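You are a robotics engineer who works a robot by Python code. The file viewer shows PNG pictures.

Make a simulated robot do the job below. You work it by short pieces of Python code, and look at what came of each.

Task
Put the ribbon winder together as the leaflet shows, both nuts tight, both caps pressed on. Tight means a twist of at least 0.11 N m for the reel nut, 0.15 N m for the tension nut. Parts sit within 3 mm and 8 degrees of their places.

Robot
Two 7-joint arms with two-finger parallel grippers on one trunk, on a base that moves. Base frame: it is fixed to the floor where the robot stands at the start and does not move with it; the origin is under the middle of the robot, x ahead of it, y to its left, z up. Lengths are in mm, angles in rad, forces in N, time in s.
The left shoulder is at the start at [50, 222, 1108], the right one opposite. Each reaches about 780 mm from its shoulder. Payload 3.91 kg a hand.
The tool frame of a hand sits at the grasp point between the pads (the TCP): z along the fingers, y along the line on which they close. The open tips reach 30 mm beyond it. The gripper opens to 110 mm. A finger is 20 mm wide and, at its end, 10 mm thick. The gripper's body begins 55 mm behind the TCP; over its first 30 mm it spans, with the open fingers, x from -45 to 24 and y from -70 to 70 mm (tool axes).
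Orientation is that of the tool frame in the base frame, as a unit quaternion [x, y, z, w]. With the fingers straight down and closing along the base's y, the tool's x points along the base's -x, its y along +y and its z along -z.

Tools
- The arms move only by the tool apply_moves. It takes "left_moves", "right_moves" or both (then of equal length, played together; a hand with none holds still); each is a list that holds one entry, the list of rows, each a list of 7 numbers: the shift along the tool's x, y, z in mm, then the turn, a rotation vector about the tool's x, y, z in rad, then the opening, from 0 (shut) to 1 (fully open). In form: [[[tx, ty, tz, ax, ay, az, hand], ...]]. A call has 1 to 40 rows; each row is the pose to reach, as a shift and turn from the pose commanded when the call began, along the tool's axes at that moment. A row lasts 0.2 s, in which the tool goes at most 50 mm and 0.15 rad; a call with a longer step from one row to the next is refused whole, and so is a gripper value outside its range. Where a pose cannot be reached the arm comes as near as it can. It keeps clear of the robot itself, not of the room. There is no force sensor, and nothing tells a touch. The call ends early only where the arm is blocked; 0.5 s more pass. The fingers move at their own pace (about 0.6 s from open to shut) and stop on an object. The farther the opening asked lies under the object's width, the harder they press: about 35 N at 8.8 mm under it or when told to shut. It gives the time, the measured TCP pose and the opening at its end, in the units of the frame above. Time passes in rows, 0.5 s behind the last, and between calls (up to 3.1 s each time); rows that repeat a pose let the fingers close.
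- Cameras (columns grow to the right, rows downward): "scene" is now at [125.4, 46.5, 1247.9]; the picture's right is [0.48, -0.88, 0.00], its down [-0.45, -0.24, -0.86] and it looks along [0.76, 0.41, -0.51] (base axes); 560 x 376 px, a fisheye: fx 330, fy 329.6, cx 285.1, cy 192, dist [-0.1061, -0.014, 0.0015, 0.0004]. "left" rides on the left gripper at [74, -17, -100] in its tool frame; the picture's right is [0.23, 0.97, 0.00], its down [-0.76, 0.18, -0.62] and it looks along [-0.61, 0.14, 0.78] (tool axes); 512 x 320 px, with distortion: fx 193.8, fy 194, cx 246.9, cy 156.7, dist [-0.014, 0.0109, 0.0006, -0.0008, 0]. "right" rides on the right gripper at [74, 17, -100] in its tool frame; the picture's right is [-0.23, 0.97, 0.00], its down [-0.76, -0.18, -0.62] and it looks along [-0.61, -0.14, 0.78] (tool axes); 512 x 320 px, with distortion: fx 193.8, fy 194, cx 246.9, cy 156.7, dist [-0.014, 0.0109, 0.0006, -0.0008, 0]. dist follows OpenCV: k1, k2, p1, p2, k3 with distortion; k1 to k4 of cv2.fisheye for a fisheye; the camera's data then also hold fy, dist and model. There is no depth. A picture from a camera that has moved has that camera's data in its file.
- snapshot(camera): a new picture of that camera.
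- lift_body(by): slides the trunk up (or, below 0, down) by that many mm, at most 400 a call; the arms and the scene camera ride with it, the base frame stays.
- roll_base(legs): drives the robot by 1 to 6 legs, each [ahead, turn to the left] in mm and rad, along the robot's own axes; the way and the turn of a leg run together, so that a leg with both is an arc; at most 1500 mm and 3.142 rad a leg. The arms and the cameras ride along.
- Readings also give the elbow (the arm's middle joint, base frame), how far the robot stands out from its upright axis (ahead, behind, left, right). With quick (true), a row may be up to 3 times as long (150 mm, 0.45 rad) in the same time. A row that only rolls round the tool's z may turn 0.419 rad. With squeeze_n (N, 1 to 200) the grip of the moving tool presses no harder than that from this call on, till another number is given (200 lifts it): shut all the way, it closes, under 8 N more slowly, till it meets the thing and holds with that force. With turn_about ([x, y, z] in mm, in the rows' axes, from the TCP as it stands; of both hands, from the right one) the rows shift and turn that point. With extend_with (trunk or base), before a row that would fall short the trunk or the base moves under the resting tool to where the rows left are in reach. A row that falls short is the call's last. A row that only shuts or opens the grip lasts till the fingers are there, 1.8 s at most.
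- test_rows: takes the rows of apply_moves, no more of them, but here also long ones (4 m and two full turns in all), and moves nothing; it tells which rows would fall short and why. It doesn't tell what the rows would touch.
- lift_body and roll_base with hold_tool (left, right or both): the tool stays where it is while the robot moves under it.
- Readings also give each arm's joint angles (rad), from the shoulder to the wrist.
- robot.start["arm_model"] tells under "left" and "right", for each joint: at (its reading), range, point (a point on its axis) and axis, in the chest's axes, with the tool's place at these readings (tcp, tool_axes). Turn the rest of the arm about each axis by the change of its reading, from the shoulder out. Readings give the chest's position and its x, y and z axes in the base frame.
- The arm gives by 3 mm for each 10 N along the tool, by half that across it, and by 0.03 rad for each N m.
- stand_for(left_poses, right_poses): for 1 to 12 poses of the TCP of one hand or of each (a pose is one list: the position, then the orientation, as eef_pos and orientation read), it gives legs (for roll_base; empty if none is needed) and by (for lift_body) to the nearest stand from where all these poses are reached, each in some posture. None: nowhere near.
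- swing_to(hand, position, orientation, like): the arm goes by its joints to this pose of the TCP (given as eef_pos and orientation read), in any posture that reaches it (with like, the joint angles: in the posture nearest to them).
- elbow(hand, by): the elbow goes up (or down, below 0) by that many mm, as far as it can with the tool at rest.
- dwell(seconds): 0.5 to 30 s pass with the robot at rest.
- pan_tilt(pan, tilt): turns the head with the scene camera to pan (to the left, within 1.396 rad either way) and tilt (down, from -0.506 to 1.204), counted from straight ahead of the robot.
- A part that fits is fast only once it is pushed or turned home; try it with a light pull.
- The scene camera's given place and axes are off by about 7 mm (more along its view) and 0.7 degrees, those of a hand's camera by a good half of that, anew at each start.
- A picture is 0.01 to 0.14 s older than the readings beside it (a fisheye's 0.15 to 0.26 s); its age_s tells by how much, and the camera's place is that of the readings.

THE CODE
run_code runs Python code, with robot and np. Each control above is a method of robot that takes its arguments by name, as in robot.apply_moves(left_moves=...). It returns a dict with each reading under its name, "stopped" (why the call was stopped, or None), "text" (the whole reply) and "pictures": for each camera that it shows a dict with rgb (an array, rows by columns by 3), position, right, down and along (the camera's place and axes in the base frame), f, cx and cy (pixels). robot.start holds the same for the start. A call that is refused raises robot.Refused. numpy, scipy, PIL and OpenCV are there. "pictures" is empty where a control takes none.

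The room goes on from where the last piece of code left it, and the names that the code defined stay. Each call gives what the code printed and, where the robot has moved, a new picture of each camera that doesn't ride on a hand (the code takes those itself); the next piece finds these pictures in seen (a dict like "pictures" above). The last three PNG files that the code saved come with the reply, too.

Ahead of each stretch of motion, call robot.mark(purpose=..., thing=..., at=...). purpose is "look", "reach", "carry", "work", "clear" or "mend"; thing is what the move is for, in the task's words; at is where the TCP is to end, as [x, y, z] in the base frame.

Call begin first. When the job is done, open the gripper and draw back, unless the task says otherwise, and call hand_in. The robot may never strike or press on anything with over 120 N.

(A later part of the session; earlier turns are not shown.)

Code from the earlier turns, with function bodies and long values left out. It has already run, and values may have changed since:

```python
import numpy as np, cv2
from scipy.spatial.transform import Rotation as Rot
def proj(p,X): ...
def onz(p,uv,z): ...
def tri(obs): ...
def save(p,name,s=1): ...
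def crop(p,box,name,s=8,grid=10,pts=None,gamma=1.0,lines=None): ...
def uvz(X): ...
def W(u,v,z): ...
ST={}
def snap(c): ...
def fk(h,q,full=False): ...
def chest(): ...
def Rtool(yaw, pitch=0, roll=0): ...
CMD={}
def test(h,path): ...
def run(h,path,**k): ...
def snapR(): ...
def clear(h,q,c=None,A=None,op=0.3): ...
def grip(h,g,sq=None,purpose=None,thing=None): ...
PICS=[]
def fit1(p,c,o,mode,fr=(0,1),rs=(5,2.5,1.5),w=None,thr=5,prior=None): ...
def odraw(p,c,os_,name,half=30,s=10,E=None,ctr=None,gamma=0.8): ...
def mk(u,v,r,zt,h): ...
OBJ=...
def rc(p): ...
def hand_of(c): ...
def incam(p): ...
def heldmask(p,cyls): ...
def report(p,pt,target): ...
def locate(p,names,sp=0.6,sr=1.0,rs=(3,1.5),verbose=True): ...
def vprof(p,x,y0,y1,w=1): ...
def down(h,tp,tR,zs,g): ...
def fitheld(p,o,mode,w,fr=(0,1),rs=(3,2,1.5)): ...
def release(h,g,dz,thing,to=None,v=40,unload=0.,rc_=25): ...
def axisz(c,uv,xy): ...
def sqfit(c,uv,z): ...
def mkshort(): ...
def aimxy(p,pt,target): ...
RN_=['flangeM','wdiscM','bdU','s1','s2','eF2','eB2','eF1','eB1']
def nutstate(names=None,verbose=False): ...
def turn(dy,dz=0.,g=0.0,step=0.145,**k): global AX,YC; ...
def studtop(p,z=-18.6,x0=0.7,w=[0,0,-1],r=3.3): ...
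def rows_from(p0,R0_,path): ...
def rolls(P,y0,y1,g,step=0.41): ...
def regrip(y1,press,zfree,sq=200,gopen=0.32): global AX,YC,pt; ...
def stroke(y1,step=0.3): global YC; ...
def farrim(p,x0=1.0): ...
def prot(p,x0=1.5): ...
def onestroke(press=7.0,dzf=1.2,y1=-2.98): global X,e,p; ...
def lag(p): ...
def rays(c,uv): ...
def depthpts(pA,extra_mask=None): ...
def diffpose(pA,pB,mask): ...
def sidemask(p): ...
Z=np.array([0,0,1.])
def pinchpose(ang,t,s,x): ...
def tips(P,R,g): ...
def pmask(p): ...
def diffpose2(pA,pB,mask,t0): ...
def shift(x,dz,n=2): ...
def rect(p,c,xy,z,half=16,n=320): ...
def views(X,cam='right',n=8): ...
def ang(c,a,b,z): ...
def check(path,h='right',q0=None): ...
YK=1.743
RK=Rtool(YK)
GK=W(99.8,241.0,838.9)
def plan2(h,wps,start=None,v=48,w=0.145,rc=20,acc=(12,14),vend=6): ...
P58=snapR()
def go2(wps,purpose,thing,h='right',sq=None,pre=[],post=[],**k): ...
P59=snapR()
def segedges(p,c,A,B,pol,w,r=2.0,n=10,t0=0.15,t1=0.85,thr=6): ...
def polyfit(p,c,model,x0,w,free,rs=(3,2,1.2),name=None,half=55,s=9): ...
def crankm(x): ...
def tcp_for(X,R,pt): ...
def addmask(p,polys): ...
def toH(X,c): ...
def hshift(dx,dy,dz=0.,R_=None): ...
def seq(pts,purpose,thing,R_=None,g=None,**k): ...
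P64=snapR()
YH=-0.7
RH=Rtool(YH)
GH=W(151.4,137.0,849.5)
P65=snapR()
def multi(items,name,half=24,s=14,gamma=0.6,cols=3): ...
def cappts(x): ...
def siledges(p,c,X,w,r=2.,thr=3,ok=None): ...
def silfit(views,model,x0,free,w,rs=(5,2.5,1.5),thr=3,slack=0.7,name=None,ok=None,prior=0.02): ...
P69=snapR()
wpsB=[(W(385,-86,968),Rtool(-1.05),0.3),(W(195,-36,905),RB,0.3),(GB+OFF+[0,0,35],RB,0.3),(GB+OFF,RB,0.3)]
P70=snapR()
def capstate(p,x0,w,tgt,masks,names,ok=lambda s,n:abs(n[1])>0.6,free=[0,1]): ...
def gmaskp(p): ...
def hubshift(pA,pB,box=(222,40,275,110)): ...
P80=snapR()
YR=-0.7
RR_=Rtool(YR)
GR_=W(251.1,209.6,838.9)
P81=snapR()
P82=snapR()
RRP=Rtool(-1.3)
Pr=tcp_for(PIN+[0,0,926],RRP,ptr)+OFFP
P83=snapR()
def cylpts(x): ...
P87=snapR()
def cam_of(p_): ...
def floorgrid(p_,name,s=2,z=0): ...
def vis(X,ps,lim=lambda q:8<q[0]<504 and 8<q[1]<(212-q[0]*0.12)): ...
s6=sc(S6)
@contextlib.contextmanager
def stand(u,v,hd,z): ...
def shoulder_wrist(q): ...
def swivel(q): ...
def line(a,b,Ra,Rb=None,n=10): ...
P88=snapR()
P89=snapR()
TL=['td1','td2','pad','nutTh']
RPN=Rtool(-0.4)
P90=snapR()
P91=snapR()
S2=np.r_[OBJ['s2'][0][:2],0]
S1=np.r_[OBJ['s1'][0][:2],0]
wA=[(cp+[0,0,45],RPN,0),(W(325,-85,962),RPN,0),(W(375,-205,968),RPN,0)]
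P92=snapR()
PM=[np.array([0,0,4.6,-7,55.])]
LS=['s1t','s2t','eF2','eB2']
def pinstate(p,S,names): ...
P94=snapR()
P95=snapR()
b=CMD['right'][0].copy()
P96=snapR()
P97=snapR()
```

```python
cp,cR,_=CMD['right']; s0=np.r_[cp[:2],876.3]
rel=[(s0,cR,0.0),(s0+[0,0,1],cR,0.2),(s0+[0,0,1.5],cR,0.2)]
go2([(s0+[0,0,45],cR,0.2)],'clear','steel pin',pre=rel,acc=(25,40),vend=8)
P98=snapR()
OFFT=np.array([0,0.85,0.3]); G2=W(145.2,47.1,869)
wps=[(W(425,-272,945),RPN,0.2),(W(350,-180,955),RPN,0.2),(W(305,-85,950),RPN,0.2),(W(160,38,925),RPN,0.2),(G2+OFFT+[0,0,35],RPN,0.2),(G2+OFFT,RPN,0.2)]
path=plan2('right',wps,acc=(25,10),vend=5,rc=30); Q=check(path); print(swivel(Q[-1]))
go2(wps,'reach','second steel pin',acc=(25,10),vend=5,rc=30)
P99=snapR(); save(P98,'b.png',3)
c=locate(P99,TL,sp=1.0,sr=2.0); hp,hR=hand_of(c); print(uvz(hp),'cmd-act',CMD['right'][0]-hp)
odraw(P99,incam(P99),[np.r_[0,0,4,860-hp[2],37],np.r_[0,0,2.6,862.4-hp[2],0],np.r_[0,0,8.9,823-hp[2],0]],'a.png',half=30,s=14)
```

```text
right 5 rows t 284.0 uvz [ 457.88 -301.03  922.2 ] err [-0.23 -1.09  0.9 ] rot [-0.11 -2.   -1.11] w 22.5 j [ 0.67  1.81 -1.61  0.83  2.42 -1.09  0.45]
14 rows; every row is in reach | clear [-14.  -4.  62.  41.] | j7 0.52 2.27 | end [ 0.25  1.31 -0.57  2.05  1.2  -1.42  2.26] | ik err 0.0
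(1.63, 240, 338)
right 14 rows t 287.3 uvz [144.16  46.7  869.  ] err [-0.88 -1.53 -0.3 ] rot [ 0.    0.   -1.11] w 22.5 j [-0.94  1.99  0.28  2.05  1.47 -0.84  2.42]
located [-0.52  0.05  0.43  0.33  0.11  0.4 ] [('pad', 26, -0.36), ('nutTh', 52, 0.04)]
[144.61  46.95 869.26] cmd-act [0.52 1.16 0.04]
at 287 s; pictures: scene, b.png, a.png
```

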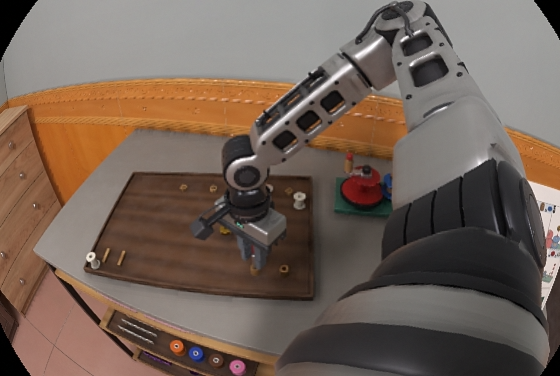

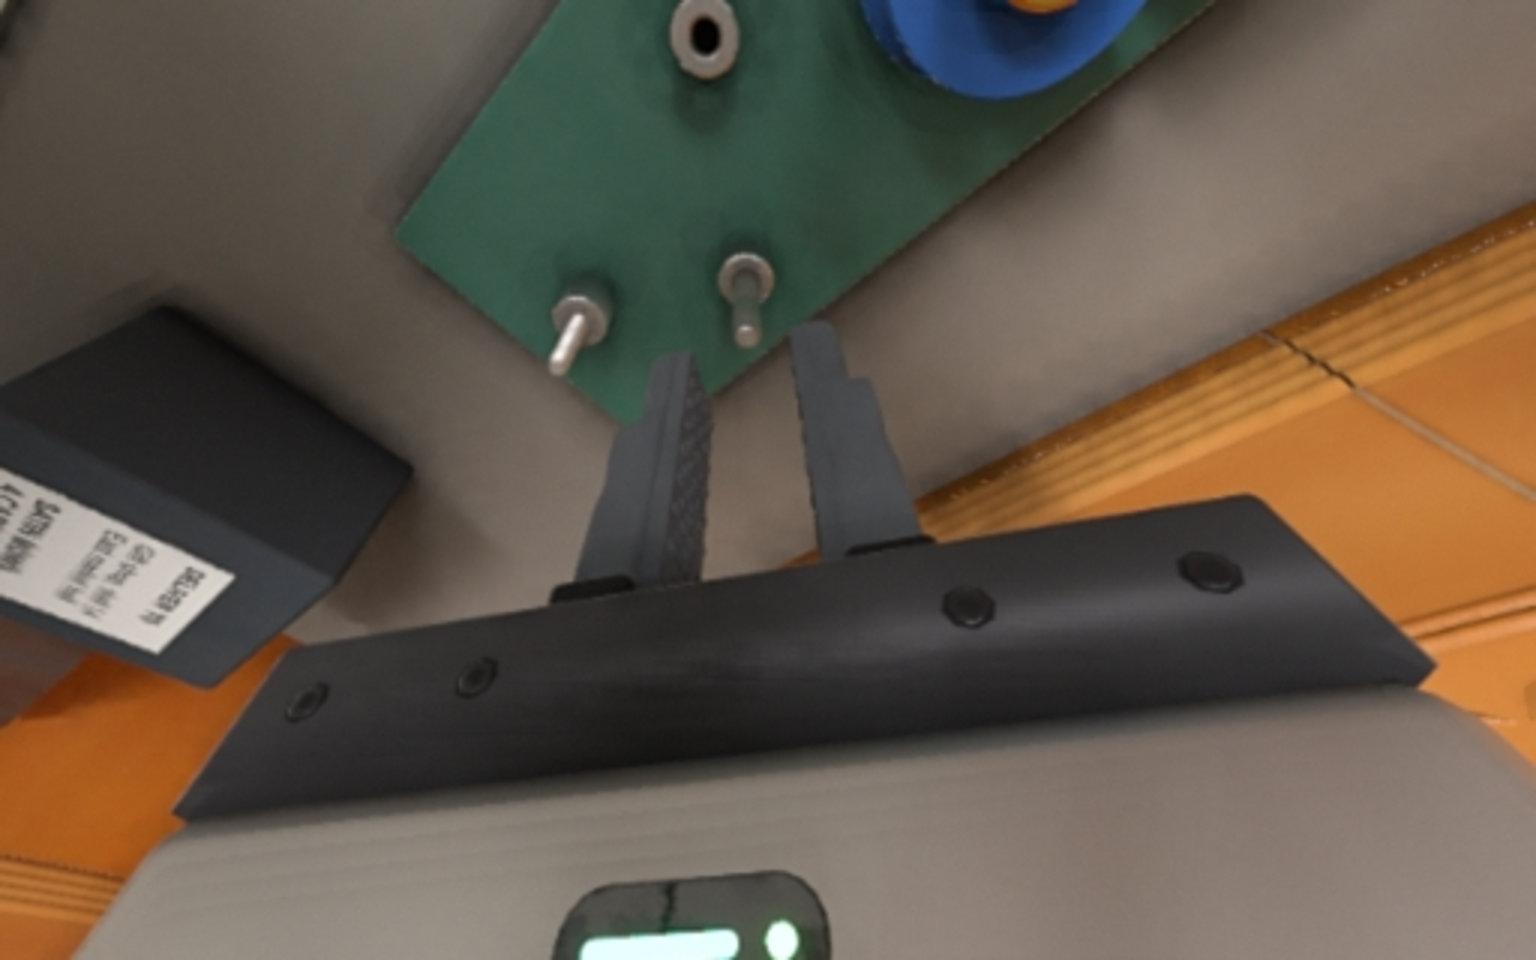

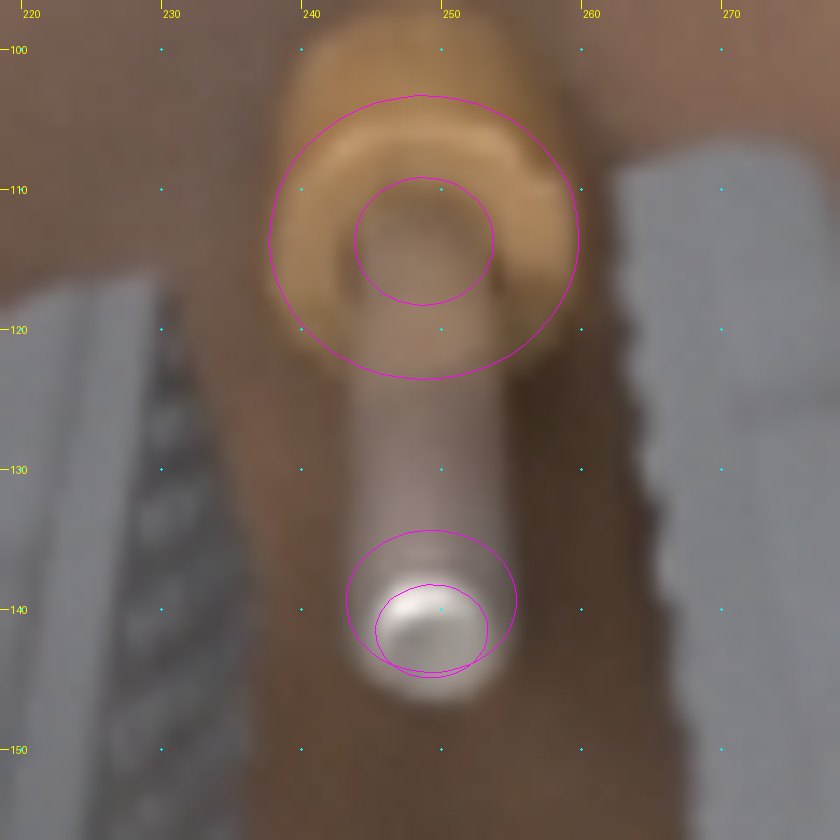

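```python
S7=snap('scene'); save(P99,'b.png',3)
c90=locate(P90,TL,sp=1.0,sr=2.0,verbose=False); c89=locate(P89,TL,sp=2,sr=2.0,verbose=False); c99=c
print('corner before',uvz(onz(c90,(70.5,151.5),804)),uvz(onz(c89,(106.5,119),804)))
Xc=onz(c90,(70.5,151.5),804); print('expected now',proj(c99,Xc[None]))
crop(P99,(60,150,180,250),'a.png',s=8,gamma=0.8)
for x,q in zip(path,Q): print(uvz(x[0]).round(),swivel(q),clear('right',q),q.round(2))
```

```text
corner before [  85.76 -188.62  804.  ] [  84.44 -191.43  804.  ]
expected now [[ 58.83 179.05]]
[ 447. -290.  929.] (0.66, 117, 538) [126.  93. 164. 116.] [ 0.64  1.87 -1.55  0.96  2.37 -1.07  0.52]
[ 420. -266.  944.] (0.69, 149, 505) [159. 103. 137.  89.] [ 0.59  1.99 -1.47  1.2   2.3  -1.01  0.66]
[ 391. -230.  950.] (0.7, 176, 470) [180. 101. 108.  59.] [ 0.53  2.06 -1.38  1.42  2.23 -0.95  0.83]
[ 362. -194.  953.] (0.71, 195, 438) [193.  92.  79.  43.] [ 0.47  2.1  -1.28  1.59  2.16 -0.9   1.  ]
[ 338. -154.  954.] (0.74, 208, 414) [196.  82.  63.  53.] [ 0.4   2.11 -1.17  1.71  2.09 -0.89  1.18]
[ 318. -112.  951.] (0.8, 215, 399) [190.  82.  69.  42.] [ 0.33  2.07 -1.02  1.78  2.   -0.9   1.36]
[291. -74. 948.] (0.86, 223, 382) [181.  88.  85.  61.] [ 0.27  2.03 -0.89  1.86  1.91 -0.92  1.56]
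[256. -44. 942.] (0.93, 232, 359) [171.  93. 104.  76.] [ 0.21  1.98 -0.76  1.96  1.79 -0.95  1.76]
[221. -14. 936.] (1.06, 239, 341) [146.  95. 132.  96.] [ 0.15  1.88 -0.61  2.04  1.66 -1.04  1.96]
[187.  16. 930.] (1.31, 243, 329) [ 90.  74. 163. 125.] [ 0.16  1.67 -0.48  2.09  1.5  -1.24  2.14]
[158.  39. 921.] (1.56, 244, 324) [ 28.  34. 189. 149.] [ 0.27  1.45 -0.49  2.11  1.36 -1.45  2.24]
[146.  48. 898.] (1.63, 243, 328) [  1.  11. 198. 158.] [ 0.28  1.35 -0.53  2.09  1.26 -1.47  2.27]
[145.  48. 879.] (1.63, 241, 334) [ -6.   3. 197. 158.] [ 0.26  1.32 -0.56  2.07  1.22 -1.44  2.26]
[145.  48. 869.] (1.63, 240, 338) [-10.  -1. 196. 158.] [ 0.25  1.31 -0.57  2.05  1.2  -1.42  2.26]
at 287 s; pictures: b.png, a.png
```

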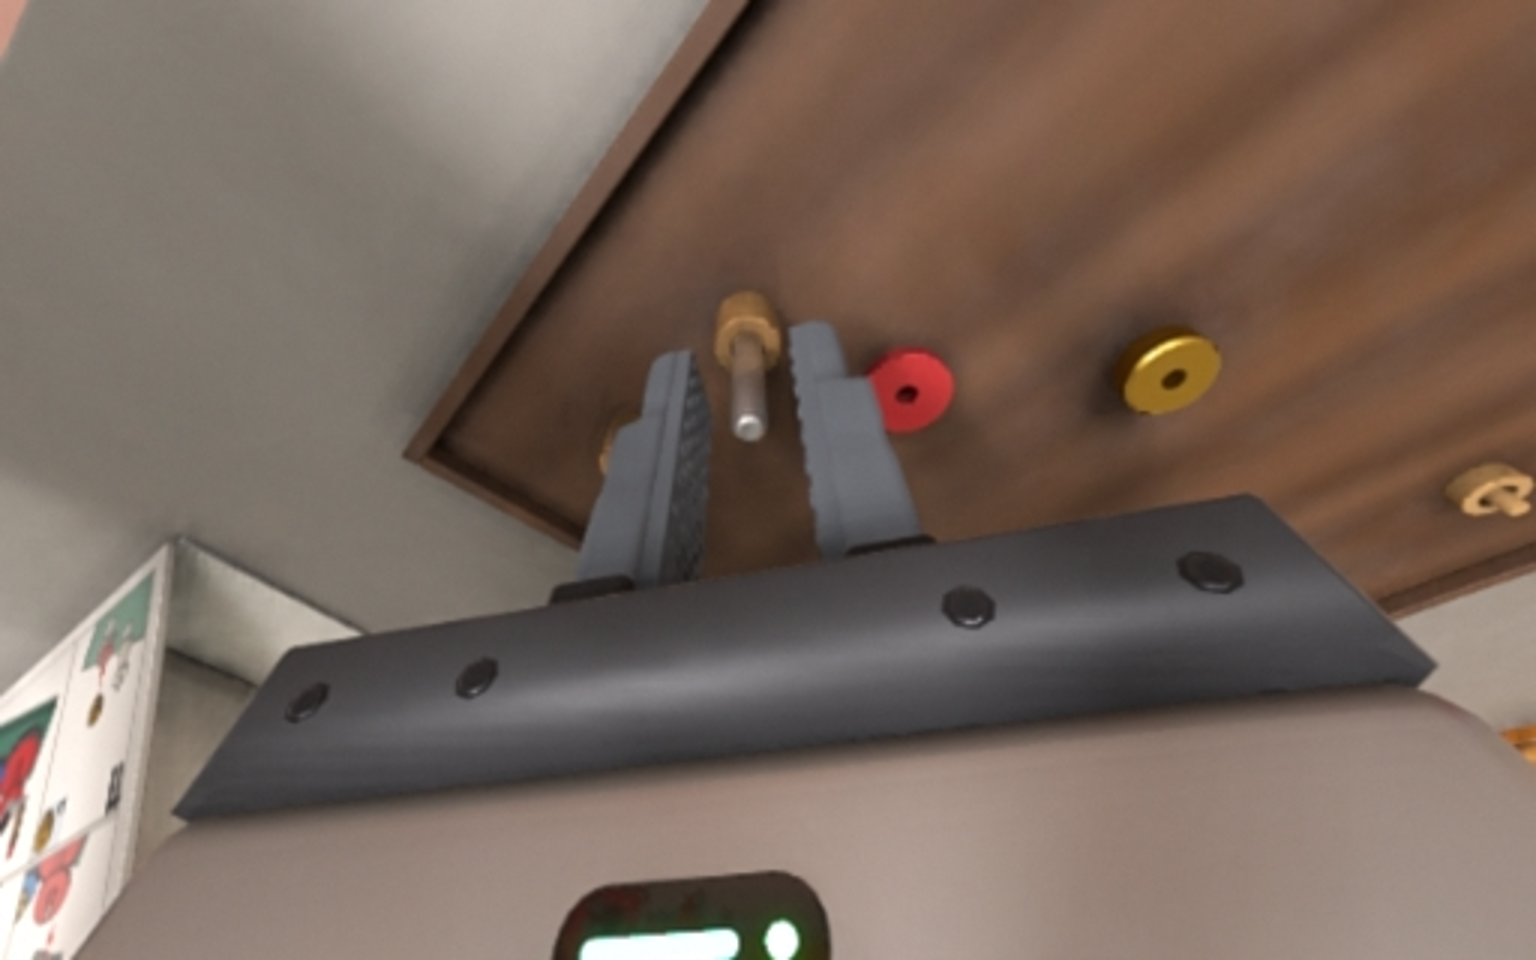

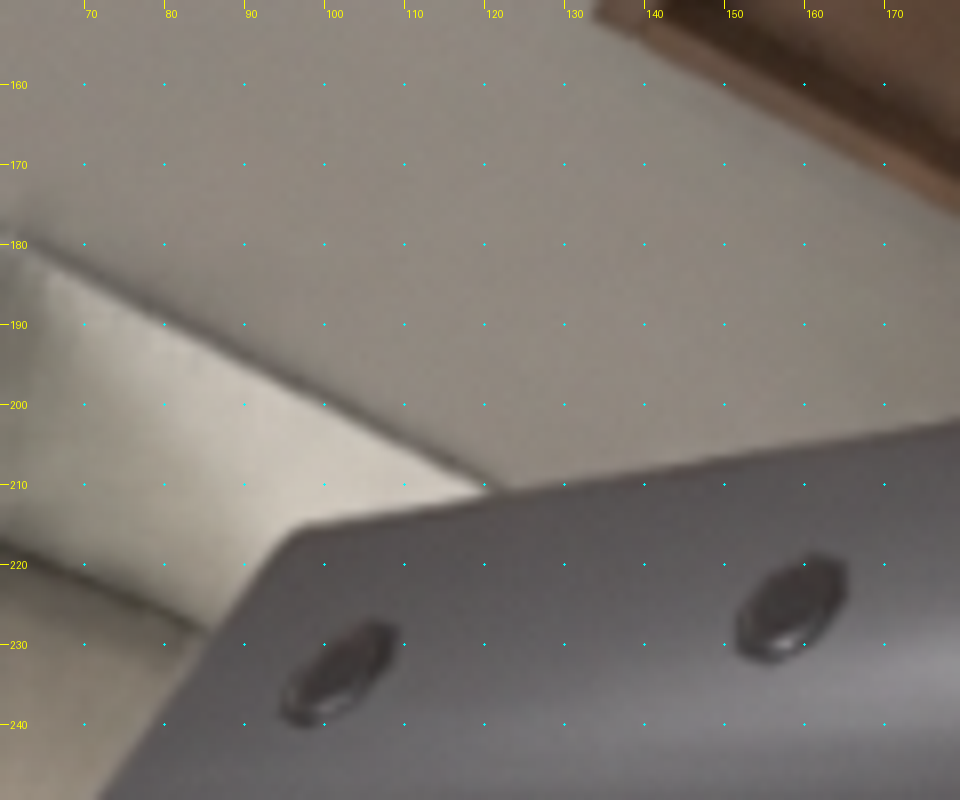

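```python
o_=fk('right',ST['right_joint angles'],True); print([np.shape(x) for x in o_])
RNG=np.array(robot.start['arm_model']['right']['range'])
def jac(q):
    p_,R_,pts,ax=fk('right',q,True); ax=np.array(ax); pts=np.array(pts)
    return p_,R_,np.vstack([np.cross(ax,p_-pts).T/1000,ax.T]),pts,ax
def simq2(path,q,st,start,Wj=np.ones(7),k=0.,qr=None,ke=0.,sub=2):
    c,A=np.array(st['chest position']),np.array(st['chest axes']).T; q=np.array(q,float); out=[]; prev=start; qr=RNG.mean(1) if qr is None else qr
    for P_,R_,g in path:
        rv=(R_*prev[1].inv()).as_rotvec()
        for i in range(1,sub+1):
            pt_=A.T@(prev[0]+(P_-prev[0])*i/sub-c); Rt=A.T@(Rot.from_rotvec(rv*i/sub)*prev[1]).as_matrix()
            for it in range(3):
                p_,Rm,J,pts,ax=jac(q); e_=np.r_[(pt_-p_)/1000,Rot.from_matrix(Rt@Rm.T).as_rotvec()]
                Jw=J/Wj; Ji=(Jw.T@np.linalg.inv(Jw@Jw.T+1e-6*np.eye(6)))/Wj[:,None]; dq=Ji@e_
                if it==0:
                    z=k*(qr-q)
                    if ke: z=z+ke*np.r_[np.cross(ax[:3],pts[3]-pts[:3])[:,2]/1000,0,0,0,0]
                    dq+=(np.eye(7)-Ji@J)@z
                q=np.clip(q+dq,RNG[:,0],RNG[:,1])
        out.append(q.copy()); prev=(P_,R_)
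    return np.array(out)
def st_(p_): return (p_['cmd'][0],p_['cmd'][1],0.)
O0=np.array([-0.6,1.3,0.9])
CASES=[('pin2',P98,P99,path),
 ('handle',P64,P65,plan2('right',[(W(385,-105,968),Rtool(-1.4),0.33),(W(170,118,915),Rtool(YH-0.05),0.31),(GH+O0+[0,0,36],RH,0.31),(GH+O0,RH,0.31)],start=st_(P64),acc=(25,12))),
 ('redcap',P80,P81,plan2('right',[(W(395,-100,966),Rtool(-1.33),0.28),(W(262,185,905),Rtool(YR-0.05),0.24),(GR_+O0+[0,0,34],RR_,0.24),(GR_+O0,RR_,0.24)],start=st_(P80),acc=(25,8),vend=5)),
 ('crank',P58,P59,plan2('right',[(W(380,-160,945),Rtool(-1.15),0.45),(W(255,30,945),Rtool(0.15),0.37),(W(108,228,905),Rtool(YK-0.2),0.37),(GK+O0+[0,0,30],RK,0.37),(GK+O0,RK,0.37)],start=st_(P58),acc=(25,12))),
 ('bcap',P69,P70,plan2('right',wpsB,start=st_(P69),acc=(25,7),vend=5)),
 ('draw',P87,P88,plan2('right',[(P88['cmd'][0],P88['cmd'][1],0)],start=st_(P87),acc=(20,20),vend=8)),
 ('wA',P91,P92,plan2('right',wA,start=st_(P91),acc=(10,25),vend=6,rc=25)),
 ('redback',P82,P83,plan2('right',[(P82['cmd'][0]+[0,0,40],RR_,0),(W(385,-45,968),Rtool(-1.25),0),(Pr+[0,0,10],RRP,0),(Pr,RRP,0)],start=st_(P82),acc=(14,8),vend=5,rc=20))]
def score(**k):
    o=[]
    for nm,a,b,pa_ in CASES:
        Q_=simq2(pa_,a['st']['right_joint angles'],a['st'],st_(a),**k); o.append(np.linalg.norm(Q_[-1]-b['st']['right_joint angles']))
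    return np.round(o,2)
print([c_[0] for c_ in CASES])
print('plain',score())
for k_ in (0.002,0.01,0.03): print('mid',k_,score(k=k_))
for k_ in (0.02,0.05,0.15): print('up',k_,score(ke=k_))
```

```text
[(3,), (3, 3), (7, 3), (7, 3)]
['pin2', 'handle', 'redcap', 'crank', 'bcap', 'draw', 'wA', 'redback']
plain [1.65 0.16 0.02 0.04 0.02 0.01 0.03 0.08]
mid 0.002 [1.64 1.25 0.04 0.01 0.08 0.05 0.02 0.05]
mid 0.01 [1.72 1.28 0.09 0.12 0.27 0.2  0.05 0.06]
mid 0.03 [1.85 1.5  0.14 0.19 0.53 0.43 0.18 1.95]
up 0.02 [1.65 0.06 0.03 0.06 0.04 0.05 0.05 0.08]
up 0.05 [0.04 0.06 0.03 0.08 0.12 0.13 0.08 0.09]
up 0.15 [0.41 0.42 2.42 2.83 1.01 0.38 0.17 0.1 ]
at 287 s; pictures: none, as the robot has not moved
```

```python
def check2(path,start=None,q=None,kes=(-0.03,0,0.05),verbose=True):
    start=start or tuple(CMD['right']); q=ST['right_joint angles'] if q is None else q; worst=np.full(4,999.); ends=[]
    for ke in kes:
        Q_=simq2(path,q,ST,start,ke=ke); cl=np.array([clear('right',x) for x in Q_]).min(0); worst=np.minimum(worst,cl); ends.append(Q_[-1])
        c_,A_=chest(); err=np.linalg.norm(c_+A_@fk('right',Q_[-1])[0]-path[-1][0])
        if verbose: print('  ke',ke,'clear',cl,'end',Q_[-1].round(2),swivel(Q_[-1]),'j7 %.2f..%.2f'%(Q_[:,6].min(),Q_[:,6].max()),'err %.1f'%err)
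    return worst,ends
def go2(wps,purpose,thing,h='right',sq=None,pre=[],post=[],lim=10,**k):
    path=pre+plan2(h,wps,start=pre[-1] if pre else None,**k)+post
    w_,_=check2(path,verbose=False)
    if w_.min()<lim: check2(path); raise Exception('leaflet clearance %s'%w_)
    t=test(h,path)
    if 'every row' not in t: raise Exception(t)
    robot.mark(purpose=purpose,thing=thing,at=[float(x) for x in path[-1][0]])
    r=run(h,path,**({'squeeze_n':sq} if sq else {}))
    if r.get('stopped'): print('STOPPED',r['stopped'])
    q=ST['right_joint angles']; print('   predicted clearance',w_,'now',clear('right',q),swivel(q))
    return r
grip('right',0.0,200,'reach','second steel pin')
P100=snapR(); odraw(P100,incam(P100),[np.r_[1.0,0,4,860-hp[2],37],np.r_[1.0,0,2.6,862.4-hp[2],0]],'a.png',half=30,s=14)
cp=CMD['right'][0]; OFFS=np.array([0.7,1.4,0.1]); ptp=np.array([0.9,0,-61.8])
Pp=tcp_for(S1+[0,0,837],RPN,ptp)+OFFS
wps=[(cp+[0,0,50],RPN,0),(W(315,-85,960),RPN,0),(W(362,-205,960),RPN,0),(Pp+[0,0,42],RPN,0),(Pp,RPN,0)]
path=plan2('right',wps,acc=(10,8),vend=5,rc=25); check2(path); print(len(path),test('right',path))
for x in path[-7:]: print(uvz(x[0]))
```

```text
right 1 rows t 287.8 uvz [144.16  46.7  869.1 ] err [-0.88 -1.53 -0.2 ] rot [ 0.    0.   -1.11] w 6.5 j [-0.94  1.99  0.28  2.05  1.47 -0.84  2.42]
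  ke -0.03 clear [114.  70.  66.  39.] end [ 0.62  1.95 -1.61  1.28  2.32 -0.85  0.67] (0.6, 159, 494) j7 0.67..2.40 err 0.0
  ke 0 clear [92. 69. 66. 39.] end [ 0.64  1.95 -1.62  1.28  2.31 -0.86  0.68] (0.61, 159, 494) j7 0.68..2.40 err 0.0
  ke 0.05 clear [104.  71.  66.  39.] end [ 0.57  1.95 -1.59  1.28  2.36 -0.84  0.65] (0.57, 159, 494) j7 0.65..2.40 err 0.0
15 every row is in reach
[ 341.7  -153.17  960.  ]
[ 359.01 -196.36  959.37]
[ 377.05 -231.14  952.26]
[ 392.66 -258.26  943.38]
[ 399.02 -269.31  924.22]
[ 399.14 -269.51  907.4 ]
[ 399.14 -269.51  898.9 ]
at 288 s; pictures: scene, a.png
```

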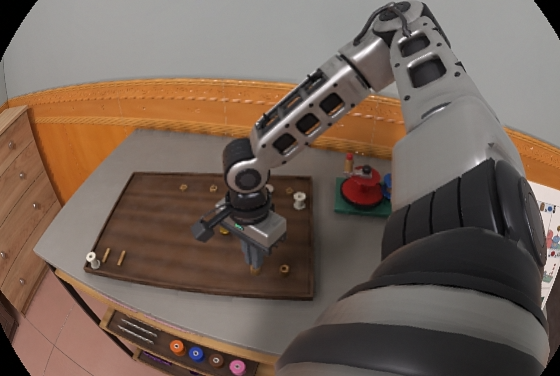

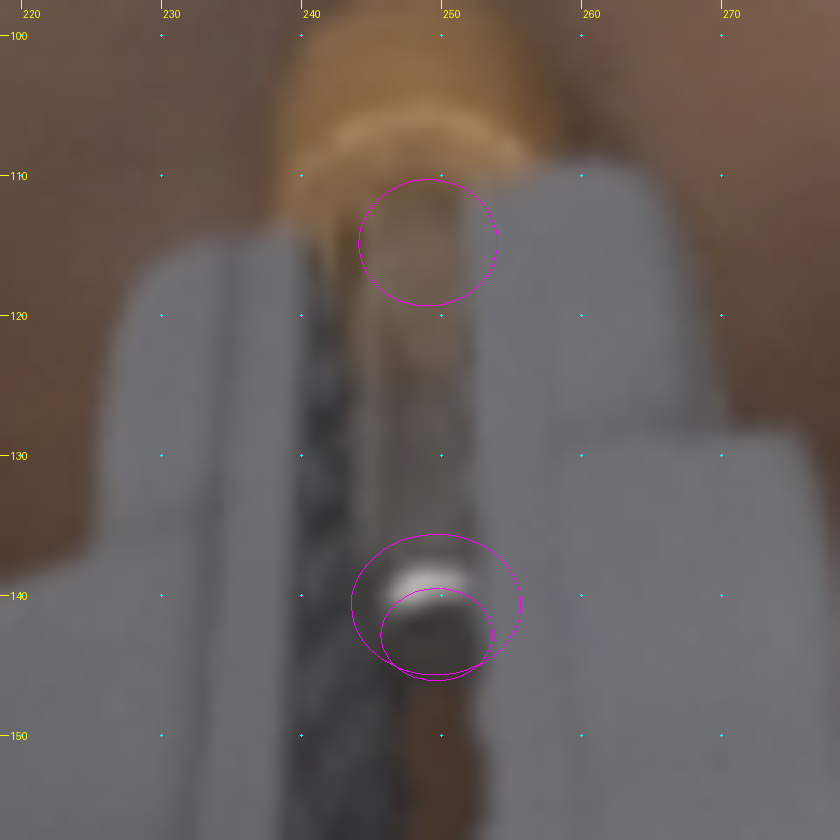

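```python
go2(wps,'carry','second steel pin',acc=(10,8),vend=5,rc=25)
P101=snapR(); PM=[np.array([1,0,4.6,-7,55.])]; LS1=['s1t','s2','eF2','eB2','tboss','wdiscM']; OBJ['tboss']=(mk(434.1,-353.9,9.0,833.2,17),'far',[-0.8,0,-0.2])
LS1=['s1t','eF2','eF1','tboss']
hp=pinstate(P101,S1,LS1); save(P101,'b.png',3)
ci=incam(P101); o,E,m=fit1(P101,ci,np.r_[1,0,9.1,829.6-hp[2],0],'top',fr=(0,1),w=[-0.8,0,-0.2],rs=(3,1.5)); print('ring',o,len(E[0]),m)
print('pin near edge row for x=1',proj(ci,np.array([[1-4,0,-61.8]])))
```

```text
right 15 rows t 291.3 uvz [ 397.79 -270.92  897.9 ] err [-0.88 -1.74 -1.  ] rot [ 0.    0.   -1.11] w 6.5 j [ 0.62  1.96 -1.61  1.29  2.32 -0.85  0.68]
   predicted clearance [92. 69. 66. 39.] now [146.  68. 114.  73.] (0.6, 160, 492)
located [-0.81  0.12  0.42  0.01  0.26 -0.44] [('s1t', 34, -0.08), ('eF2', 51, 0.36)]
[ 397.23 -270.28  898.32] cmd-act [1.61 1.28 0.58] socket in hand [  1.74  -0.1  -68.73] pin bottom 836.5
ring [  1.7   -0.15   9.1  -68.72   0.  ] 34 0.10675339922392865
pin near edge row for x=1 [[247.83 102.46]]
at 291 s; pictures: scene, a.png, b.png
```

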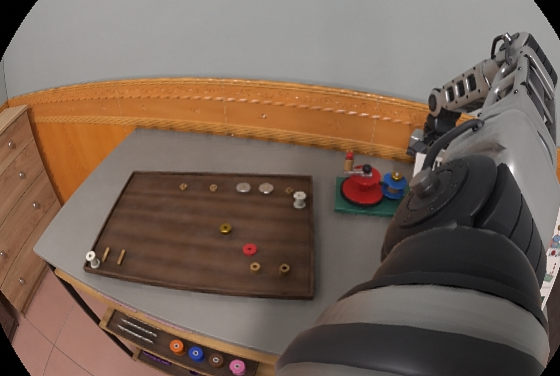

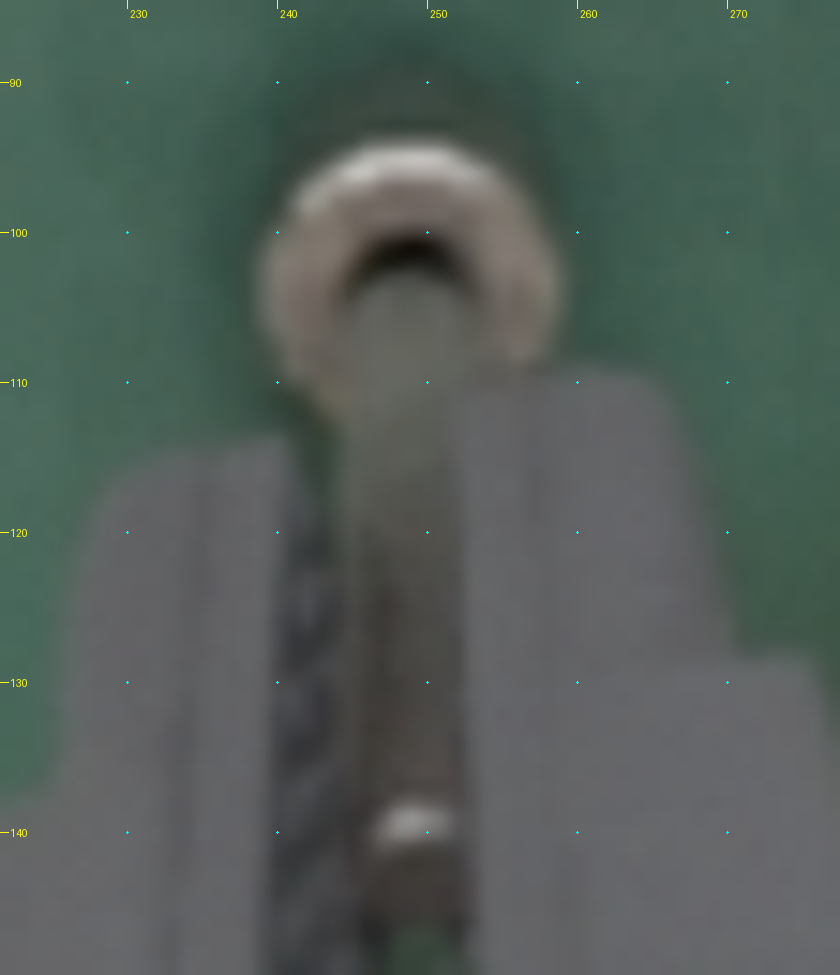

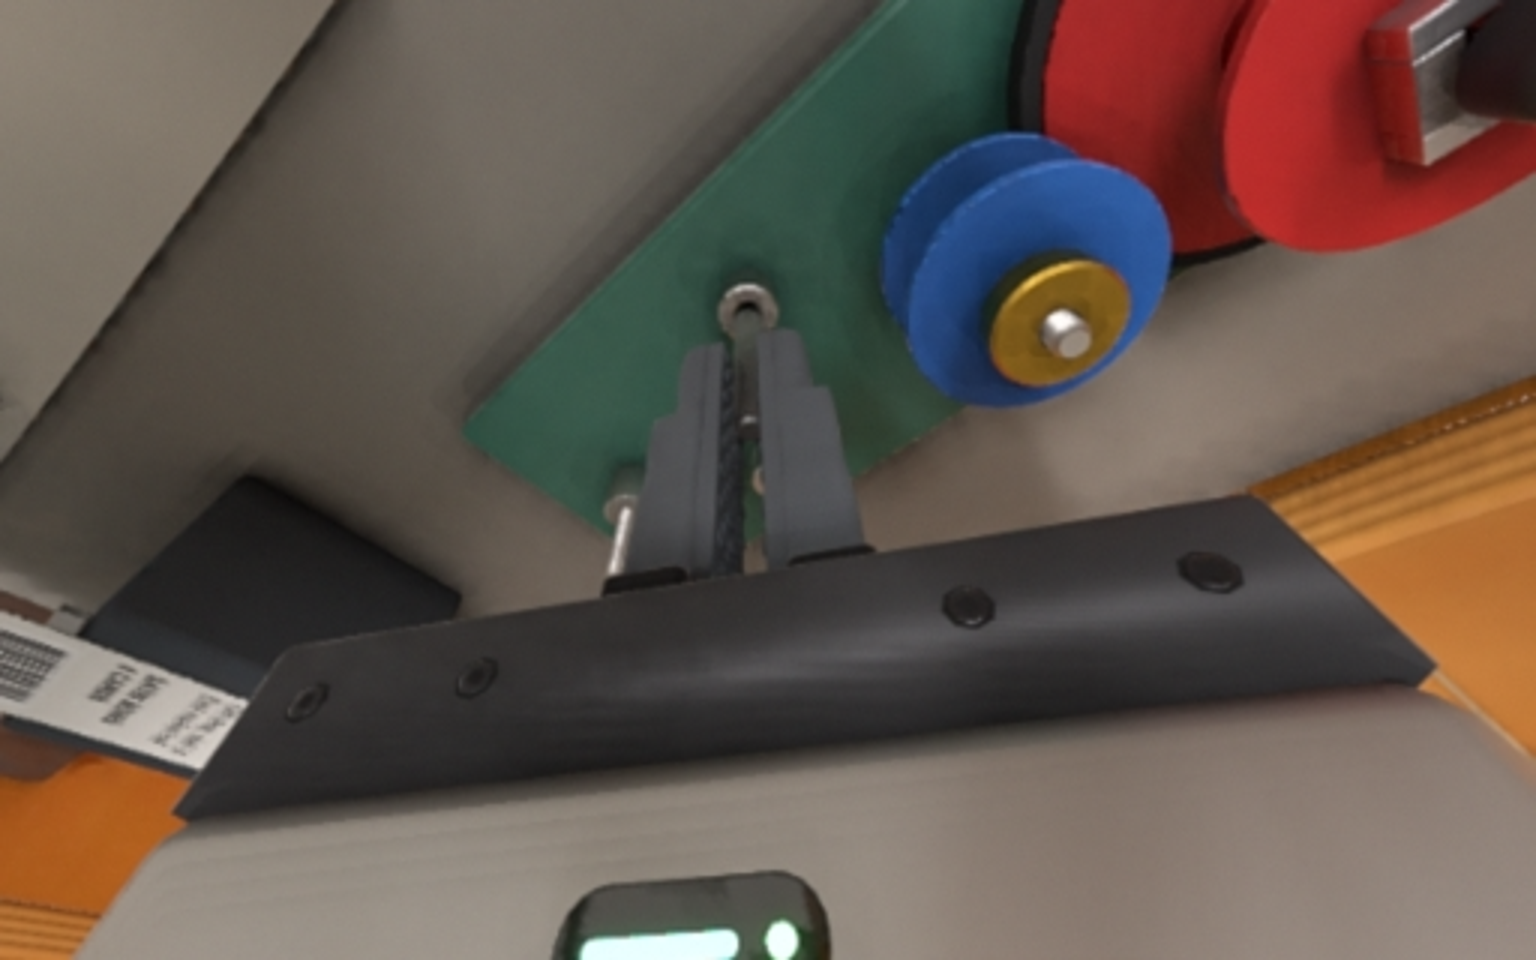

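```python
b=CMD['right'][0]+hshift(0.45,-0.05)
seq([b-[0,0,3],b-[0,0,7.5],b-[0,0,11]],'carry','second steel pin')
P102=snapR(); hp=pinstate(P102,S1,LS1)
```

```text
right 3 rows t 292.4 uvz [ 399.38 -271.19  888.1 ] err [ 0.28 -1.44  0.2 ] rot [ 0.    0.   -1.11] w 6.5 j [ 0.63  1.93 -1.63  1.27  2.33 -0.83  0.67]
located [-1.62  0.61  0.02 -0.    0.3  -0.  ] [('s1t', 25, -0.17), ('eF2', 51, 0.32)]
[ 398.12 -270.34  887.93] cmd-act [ 1.18  0.99 -0.03] socket in hand [  0.97  -0.32 -58.33] pin bottom 826.1
at 292 s; pictures: scene, a.png
```

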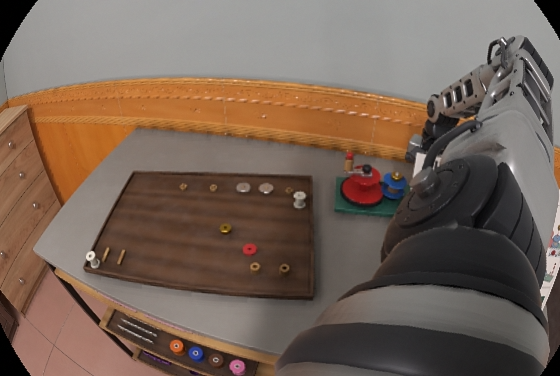

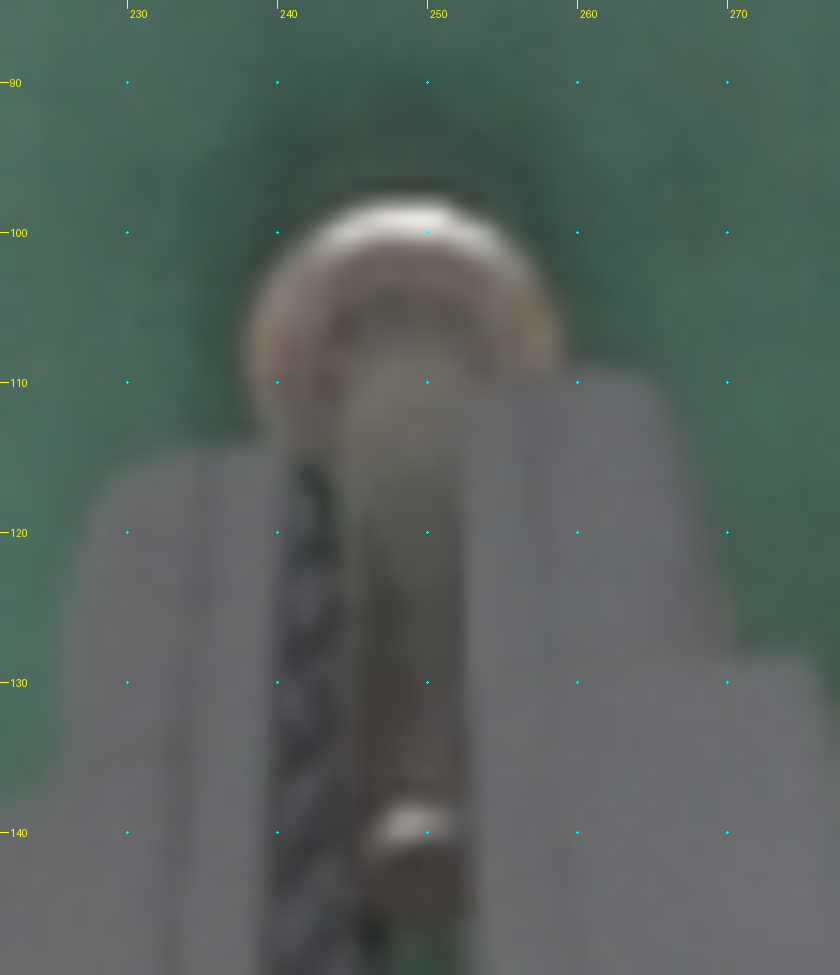

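```python
b=CMD['right'][0].copy()
seq([b-[0,0,4],b-[0,0,9],b-[0,0,14]],'work','second steel pin')
P103=snapR(); hp=pinstate(P103,S1,LS1)
Xr1=W(348.6,4.4,822); vs=vis(Xr1,PICS); print(sorted(vs,key=lambda x:x[1])[:12])
ids=[x[0] for x in sorted(vs,key=lambda x:x[1])]
sel=[]; 
for i in ids:
    if all(np.linalg.norm(np.array(rc(PICS[i])['position'])-rc(PICS[j])['position'])>25 for j in sel): sel.append(i)
print(sel); multi([(PICS[i],Xr1) for i in sel[:6]],'b.png',half=32,s=8,gamma=0.9)
```

```text
right 3 rows t 293.2 uvz [ 398.28 -270.34  877.  ] err [-1.02 -0.94  3.1 ] rot [ 1.89 -2.11 -3.11] w 6.5 j [ 0.64  1.91 -1.66  1.25  2.34 -0.81  0.66]
located [-0.74 -0.29 -0.11 -0.04  0.08  0.06] [('eF2', 51, 0.06)]
[ 397.51 -271.14  877.57] cmd-act [ 1.53  1.93 -3.67] socket in hand [  1.18   0.52 -47.98] pin bottom 815.8
[(2, 200, [276.0, 169.0], [288.0, 128.0, 968.0]), (71, 304, [456.0, 136.0], [360.0, -244.0, 997.0]), (75, 312, [430.0, 157.0], [366.0, -254.0, 995.0]), (74, 313, [79.0, 170.0], [493.0, -211.0, 997.0]), (68, 314, [81.0, 168.0], [494.0, -212.0, 998.0]), (66, 315, [82.0, 169.0], [493.0, -211.0, 1000.0]), (62, 316, [80.0, 165.0], [493.0, -211.0, 1002.0]), (64, 316, [83.0, 168.0], [493.0, -212.0, 1001.0]), (60, 318, [417.0, 162.0], [367.0, -257.0, 1002.0])]
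[2, 71, 74]
at 293 s; pictures: scene, a.png, t.png, b.png
```

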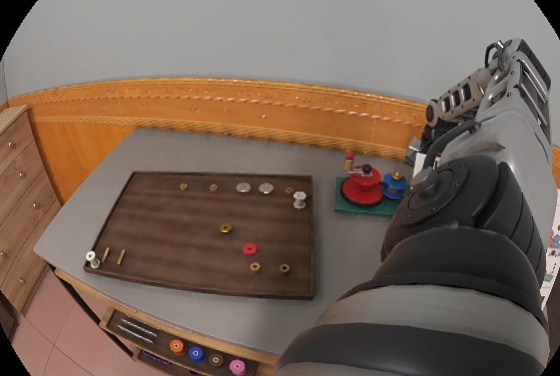

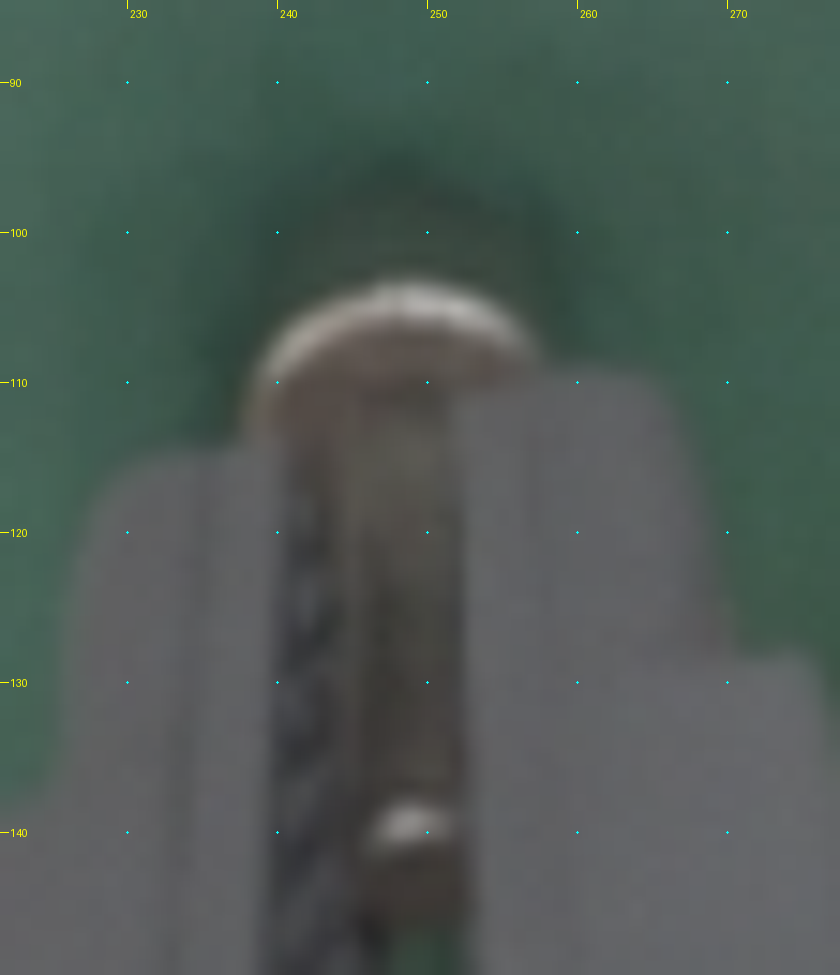

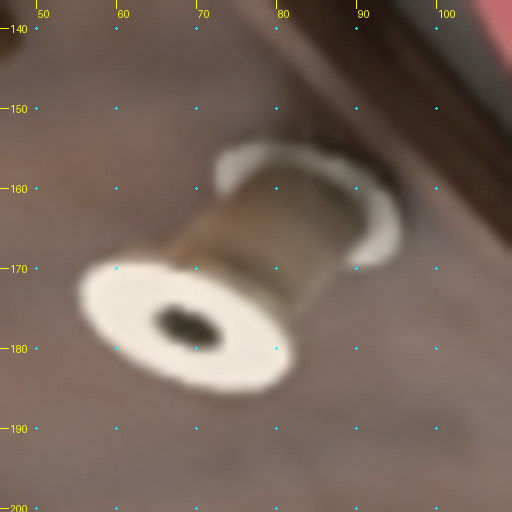

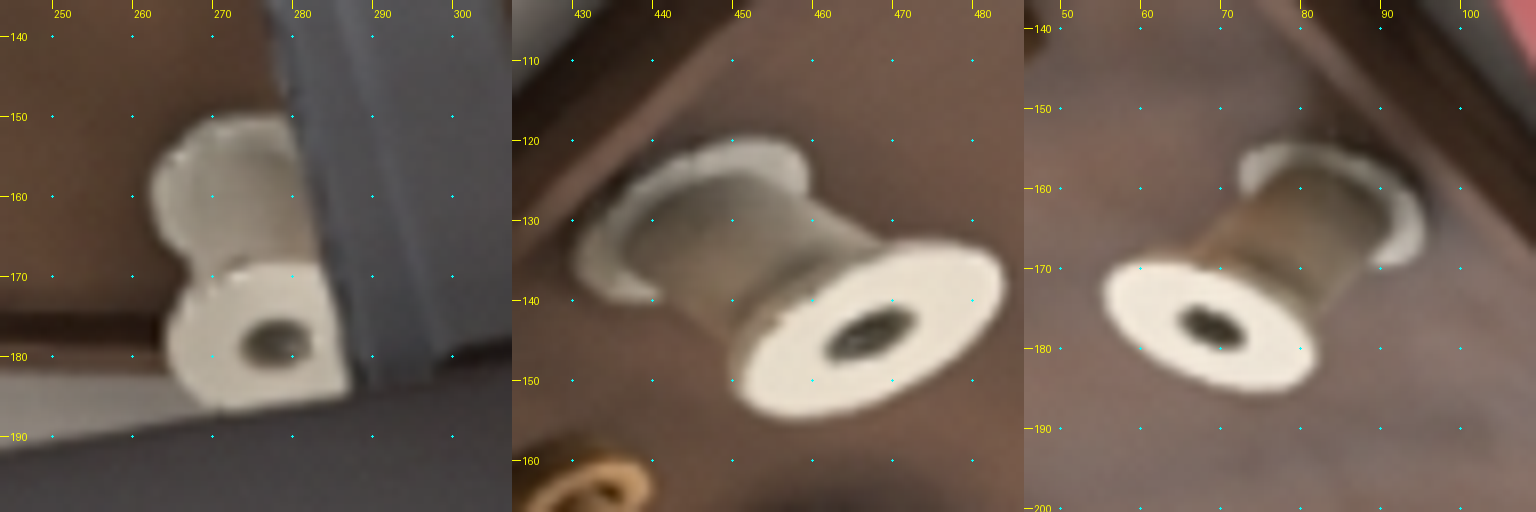

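```python
r_=tri([(rc(PICS[2]),(277.9,178.3)),(locate(PICS[71],RN_,verbose=False),(467.2,144.2)),(locate(PICS[74],RN_,verbose=False),(68.9,177.4))]); print(uvz(r_[0]),np.round(r_[1],1).tolist())
print('peg',uvz(onz(s6,(307.4,198.5),812)))
cp,cR,_=CMD['right']; s0=np.r_[cp[:2],877.3]
rel=[(s0,cR,0.2),(s0+[0,0,1],cR,0.2)]
pa=rel+plan2('right',[(s0+[0,0,45],cR,0.24)],start=rel[-1],acc=(25,40),vend=8)
RO1=Rtool(-1.41); GO1=W(348.6,4.4,838.4); OFFT=np.array([0.7,1.2,0.2])
wps=[(W(365,-215,948),Rtool(-0.65),0.3),(W(335,-100,945),Rtool(-1.05),0.35),(GO1+OFFT+[0,0,55],RO1,0.35),(GO1+OFFT,RO1,0.35)]
pb=plan2('right',wps,start=pa[-1],acc=(25,8),vend=5,rc=25); check2(pa+pb); print(test('right',pa+pb))
for x in pb: print(uvz(x[0]).round(),end=' ')
```

```text
[349.09   5.31 836.09] [[1.1, -0.1], [0.5, -0.3], [0.7, 0.3]]
peg [381.27  37.76 812.  ]
  ke -0.03 clear [-23. -39.  73.  46.] end [ 0.12  1.22 -0.23  1.31  1.26 -1.38  2.49] (1.7, 163, 488) j7 0.66..2.52 err 0.0
  ke 0 clear [-21. -36.  73.  46.] end [ 0.14  1.24 -0.28  1.31  1.29 -1.36  2.49] (1.66, 163, 488) j7 0.66..2.53 err 0.0
  ke 0.05 clear [93. 56. 73. 46.] end [-1.11  1.9   0.27  1.31  2.05 -0.81  2.43] (0.75, 163, 488) j7 0.66..2.49 err 0.0
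every row is in reach
[ 392. -258.  928.] [ 375. -231.  941.] [ 361. -197.  947.] [ 350. -159.  947.] [ 340. -121.  945.] [338. -83. 936.] [343. -46. 918.] [347. -14. 903.] [349.   3. 882.] [350.   5. 861.] [350.   5. 846.] [350.   5. 839.]
at 293 s; pictures: scene
```

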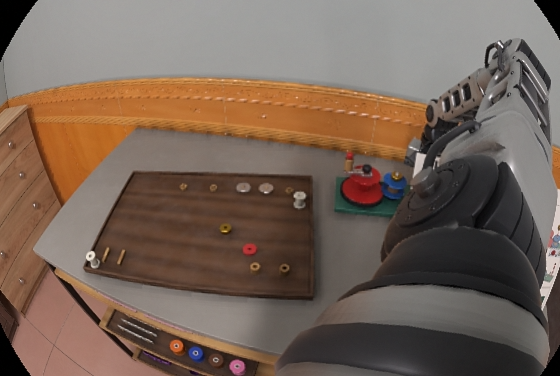

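```python
def trial(wps,start,q,kes=(-0.06,-0.03,0,0.05),**k):
    path=plan2('right',wps,start=start,**dict(dict(acc=(25,8),vend=5,rc=25),**k)); s=''; ends=[]
    for ke in kes:
        Q_=simq2(path,q,ST,start,ke=ke); cl=np.array([clear('right',x) for x in Q_]).min(0); c_,A_=chest(); err=np.linalg.norm(c_+A_@fk('right',Q_[-1])[0]-path[-1][0])
        s+=' | %4d sw %.2f j1 %.2f j2 %.2f e%.0f'%(cl.min(),swivel(Q_[-1])[0],Q_[-1][0],Q_[-1][1],err); ends.append(Q_[-1])
    return s,ends,path
qa=simq2(pa,ST['right_joint angles'],ST,tuple(CMD['right']))[-1]; print(qa.round(2),swivel(qa))
tail=[(GO1+OFFT+[0,0,55],RO1,0.35),(GO1+OFFT,RO1,0.35)]
for vias in ([(365,-215,975),(335,-100,1000),(345,-5,960)],[(365,-215,1000),(335,-100,1030),(345,-5,1000)],[(360,-200,960),(310,-100,960),(290,-20,930)],[(360,-200,990),(310,-100,1000),(290,-20,980)],[(400,-220,990),(400,-100,1000),(380,0,980)]):
    n=len(vias); w_=[(W(*v_),Rtool(-0.4-1.01*(i+1)/(n+0.5)),0.35) for i,v_ in enumerate(vias)]+tail
    print(vias,trial(w_,pa[-1],qa)[0])
def setswivel(q,target):
    q=np.array(q,float); p0,R0_=fk('right',q)[:2]
    for it in range(400):
        d=target-swivel(q)[0]
        if abs(d)<0.011: break
        p_,Rm,J,pts,ax=jac(q); n=np.linalg.svd(J)[2][-1]; 
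        def sw(q):
            P_=shoulder_wrist(q); s,e_,w_=P_[1],P_[3],P_[5]; a=(w_-s)/np.linalg.norm(w_-s); d=(e_-s)-a*((e_-s)@a); up=Z-a*a[2]; up/=np.linalg.norm(up); return np.arctan2(d@np.cross(a,up),d@up)
        n*=np.sign((sw(q+n*1e-3)-sw(q))*d); q=q+n*0.02
        p_,Rm,J,pts,ax=jac(q); q=q+np.linalg.pinv(J)@np.r_[(p0-p_)/1000,Rot.from_matrix(R0_@Rm.T).as_rotvec()]
    return q
for sw_ in (0.5,0.4,0.3):
    qb=setswivel(qa,sw_); print(sw_,qb.round(2),'elbow z',shoulder_wrist(qb)[3][2].round(),shoulder_wrist(qa)[3][2].round(),trial(wps,pa[-1],qb)[0])
```

```text
[ 0.61  2.   -1.55  1.3   2.3  -0.91  0.69] (0.64, 162, 490)
[(365, -215, 975), (335, -100, 1000), (345, -5, 960)]  |   48 sw 0.72 j1 -1.09 j2 1.92 e0 |   48 sw 0.69 j1 -1.08 j2 1.94 e0 |   48 sw 0.65 j1 -1.07 j2 1.96 e0 |   48 sw 0.59 j1 -1.06 j2 2.00 e0
[(365, -215, 1000), (335, -100, 1030), (345, -5, 1000)]  |   51 sw 0.64 j1 -1.07 j2 1.97 e0 |   51 sw 0.60 j1 -1.06 j2 2.00 e0 |   51 sw 0.56 j1 -1.06 j2 2.02 e0 |   51 sw 0.50 j1 -1.05 j2 2.06 e0
[(360, -200, 960), (310, -100, 960), (290, -20, 930)]  |   34 sw 0.79 j1 -1.13 j2 1.88 e0 |   34 sw 0.76 j1 -1.11 j2 1.90 e0 |   34 sw 0.73 j1 -1.10 j2 1.92 e0 |   34 sw 0.67 j1 -1.08 j2 1.95 e0
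[(360, -200, 990), (310, -100, 1000), (290, -20, 980)]  |   34 sw 0.68 j1 -1.08 j2 1.94 e0 |   34 sw 0.64 j1 -1.07 j2 1.97 e0 |   34 sw 0.61 j1 -1.06 j2 1.99 e0 |   34 sw 0.55 j1 -1.06 j2 2.03 e0
[(400, -220, 990), (400, -100, 1000), (380, 0, 980)]  |   70 sw 0.77 j1 -1.12 j2 1.89 e0 |   70 sw 0.75 j1 -1.11 j2 1.91 e0 |   70 sw 0.72 j1 -1.09 j2 1.92 e0 |   70 sw 0.67 j1 -1.08 j2 1.95 e0
0.5 [ 0.43  2.01 -1.49  1.3   2.45 -0.85  0.61] elbow z 1290.0 1279.0  |   46 sw 0.50 j1 -1.05 j2 2.05 e0 |   46 sw 0.48 j1 -1.05 j2 2.07 e0 |   46 sw 0.45 j1 -1.05 j2 2.08 e0 |   46 sw 0.41 j1 -1.05 j2 2.11 e0
0.4 [ 0.3   2.01 -1.45  1.3   2.57 -0.82  0.55] elbow z 1297.0 1279.0  |   46 sw 0.26 j1 -1.07 j2 2.20 e0 |   46 sw 0.25 j1 -1.07 j2 2.20 e0 |   46 sw 0.24 j1 -1.08 j2 2.21 e0 |   46 sw 0.22 j1 -1.08 j2 2.22 e0
0.3 [ 0.15  2.02 -1.4   1.3   2.7  -0.79  0.47] elbow z 1303.0 1279.0  |   46 sw 0.16 j1 -1.09 j2 2.26 e0 |   46 sw 0.16 j1 -1.09 j2 2.26 e0 |   46 sw 0.16 j1 -1.09 j2 2.26 e0 |   46 sw 0.16 j1 -1.09 j2 2.26 e0
at 293 s; pictures: none, as the robot has not moved
```

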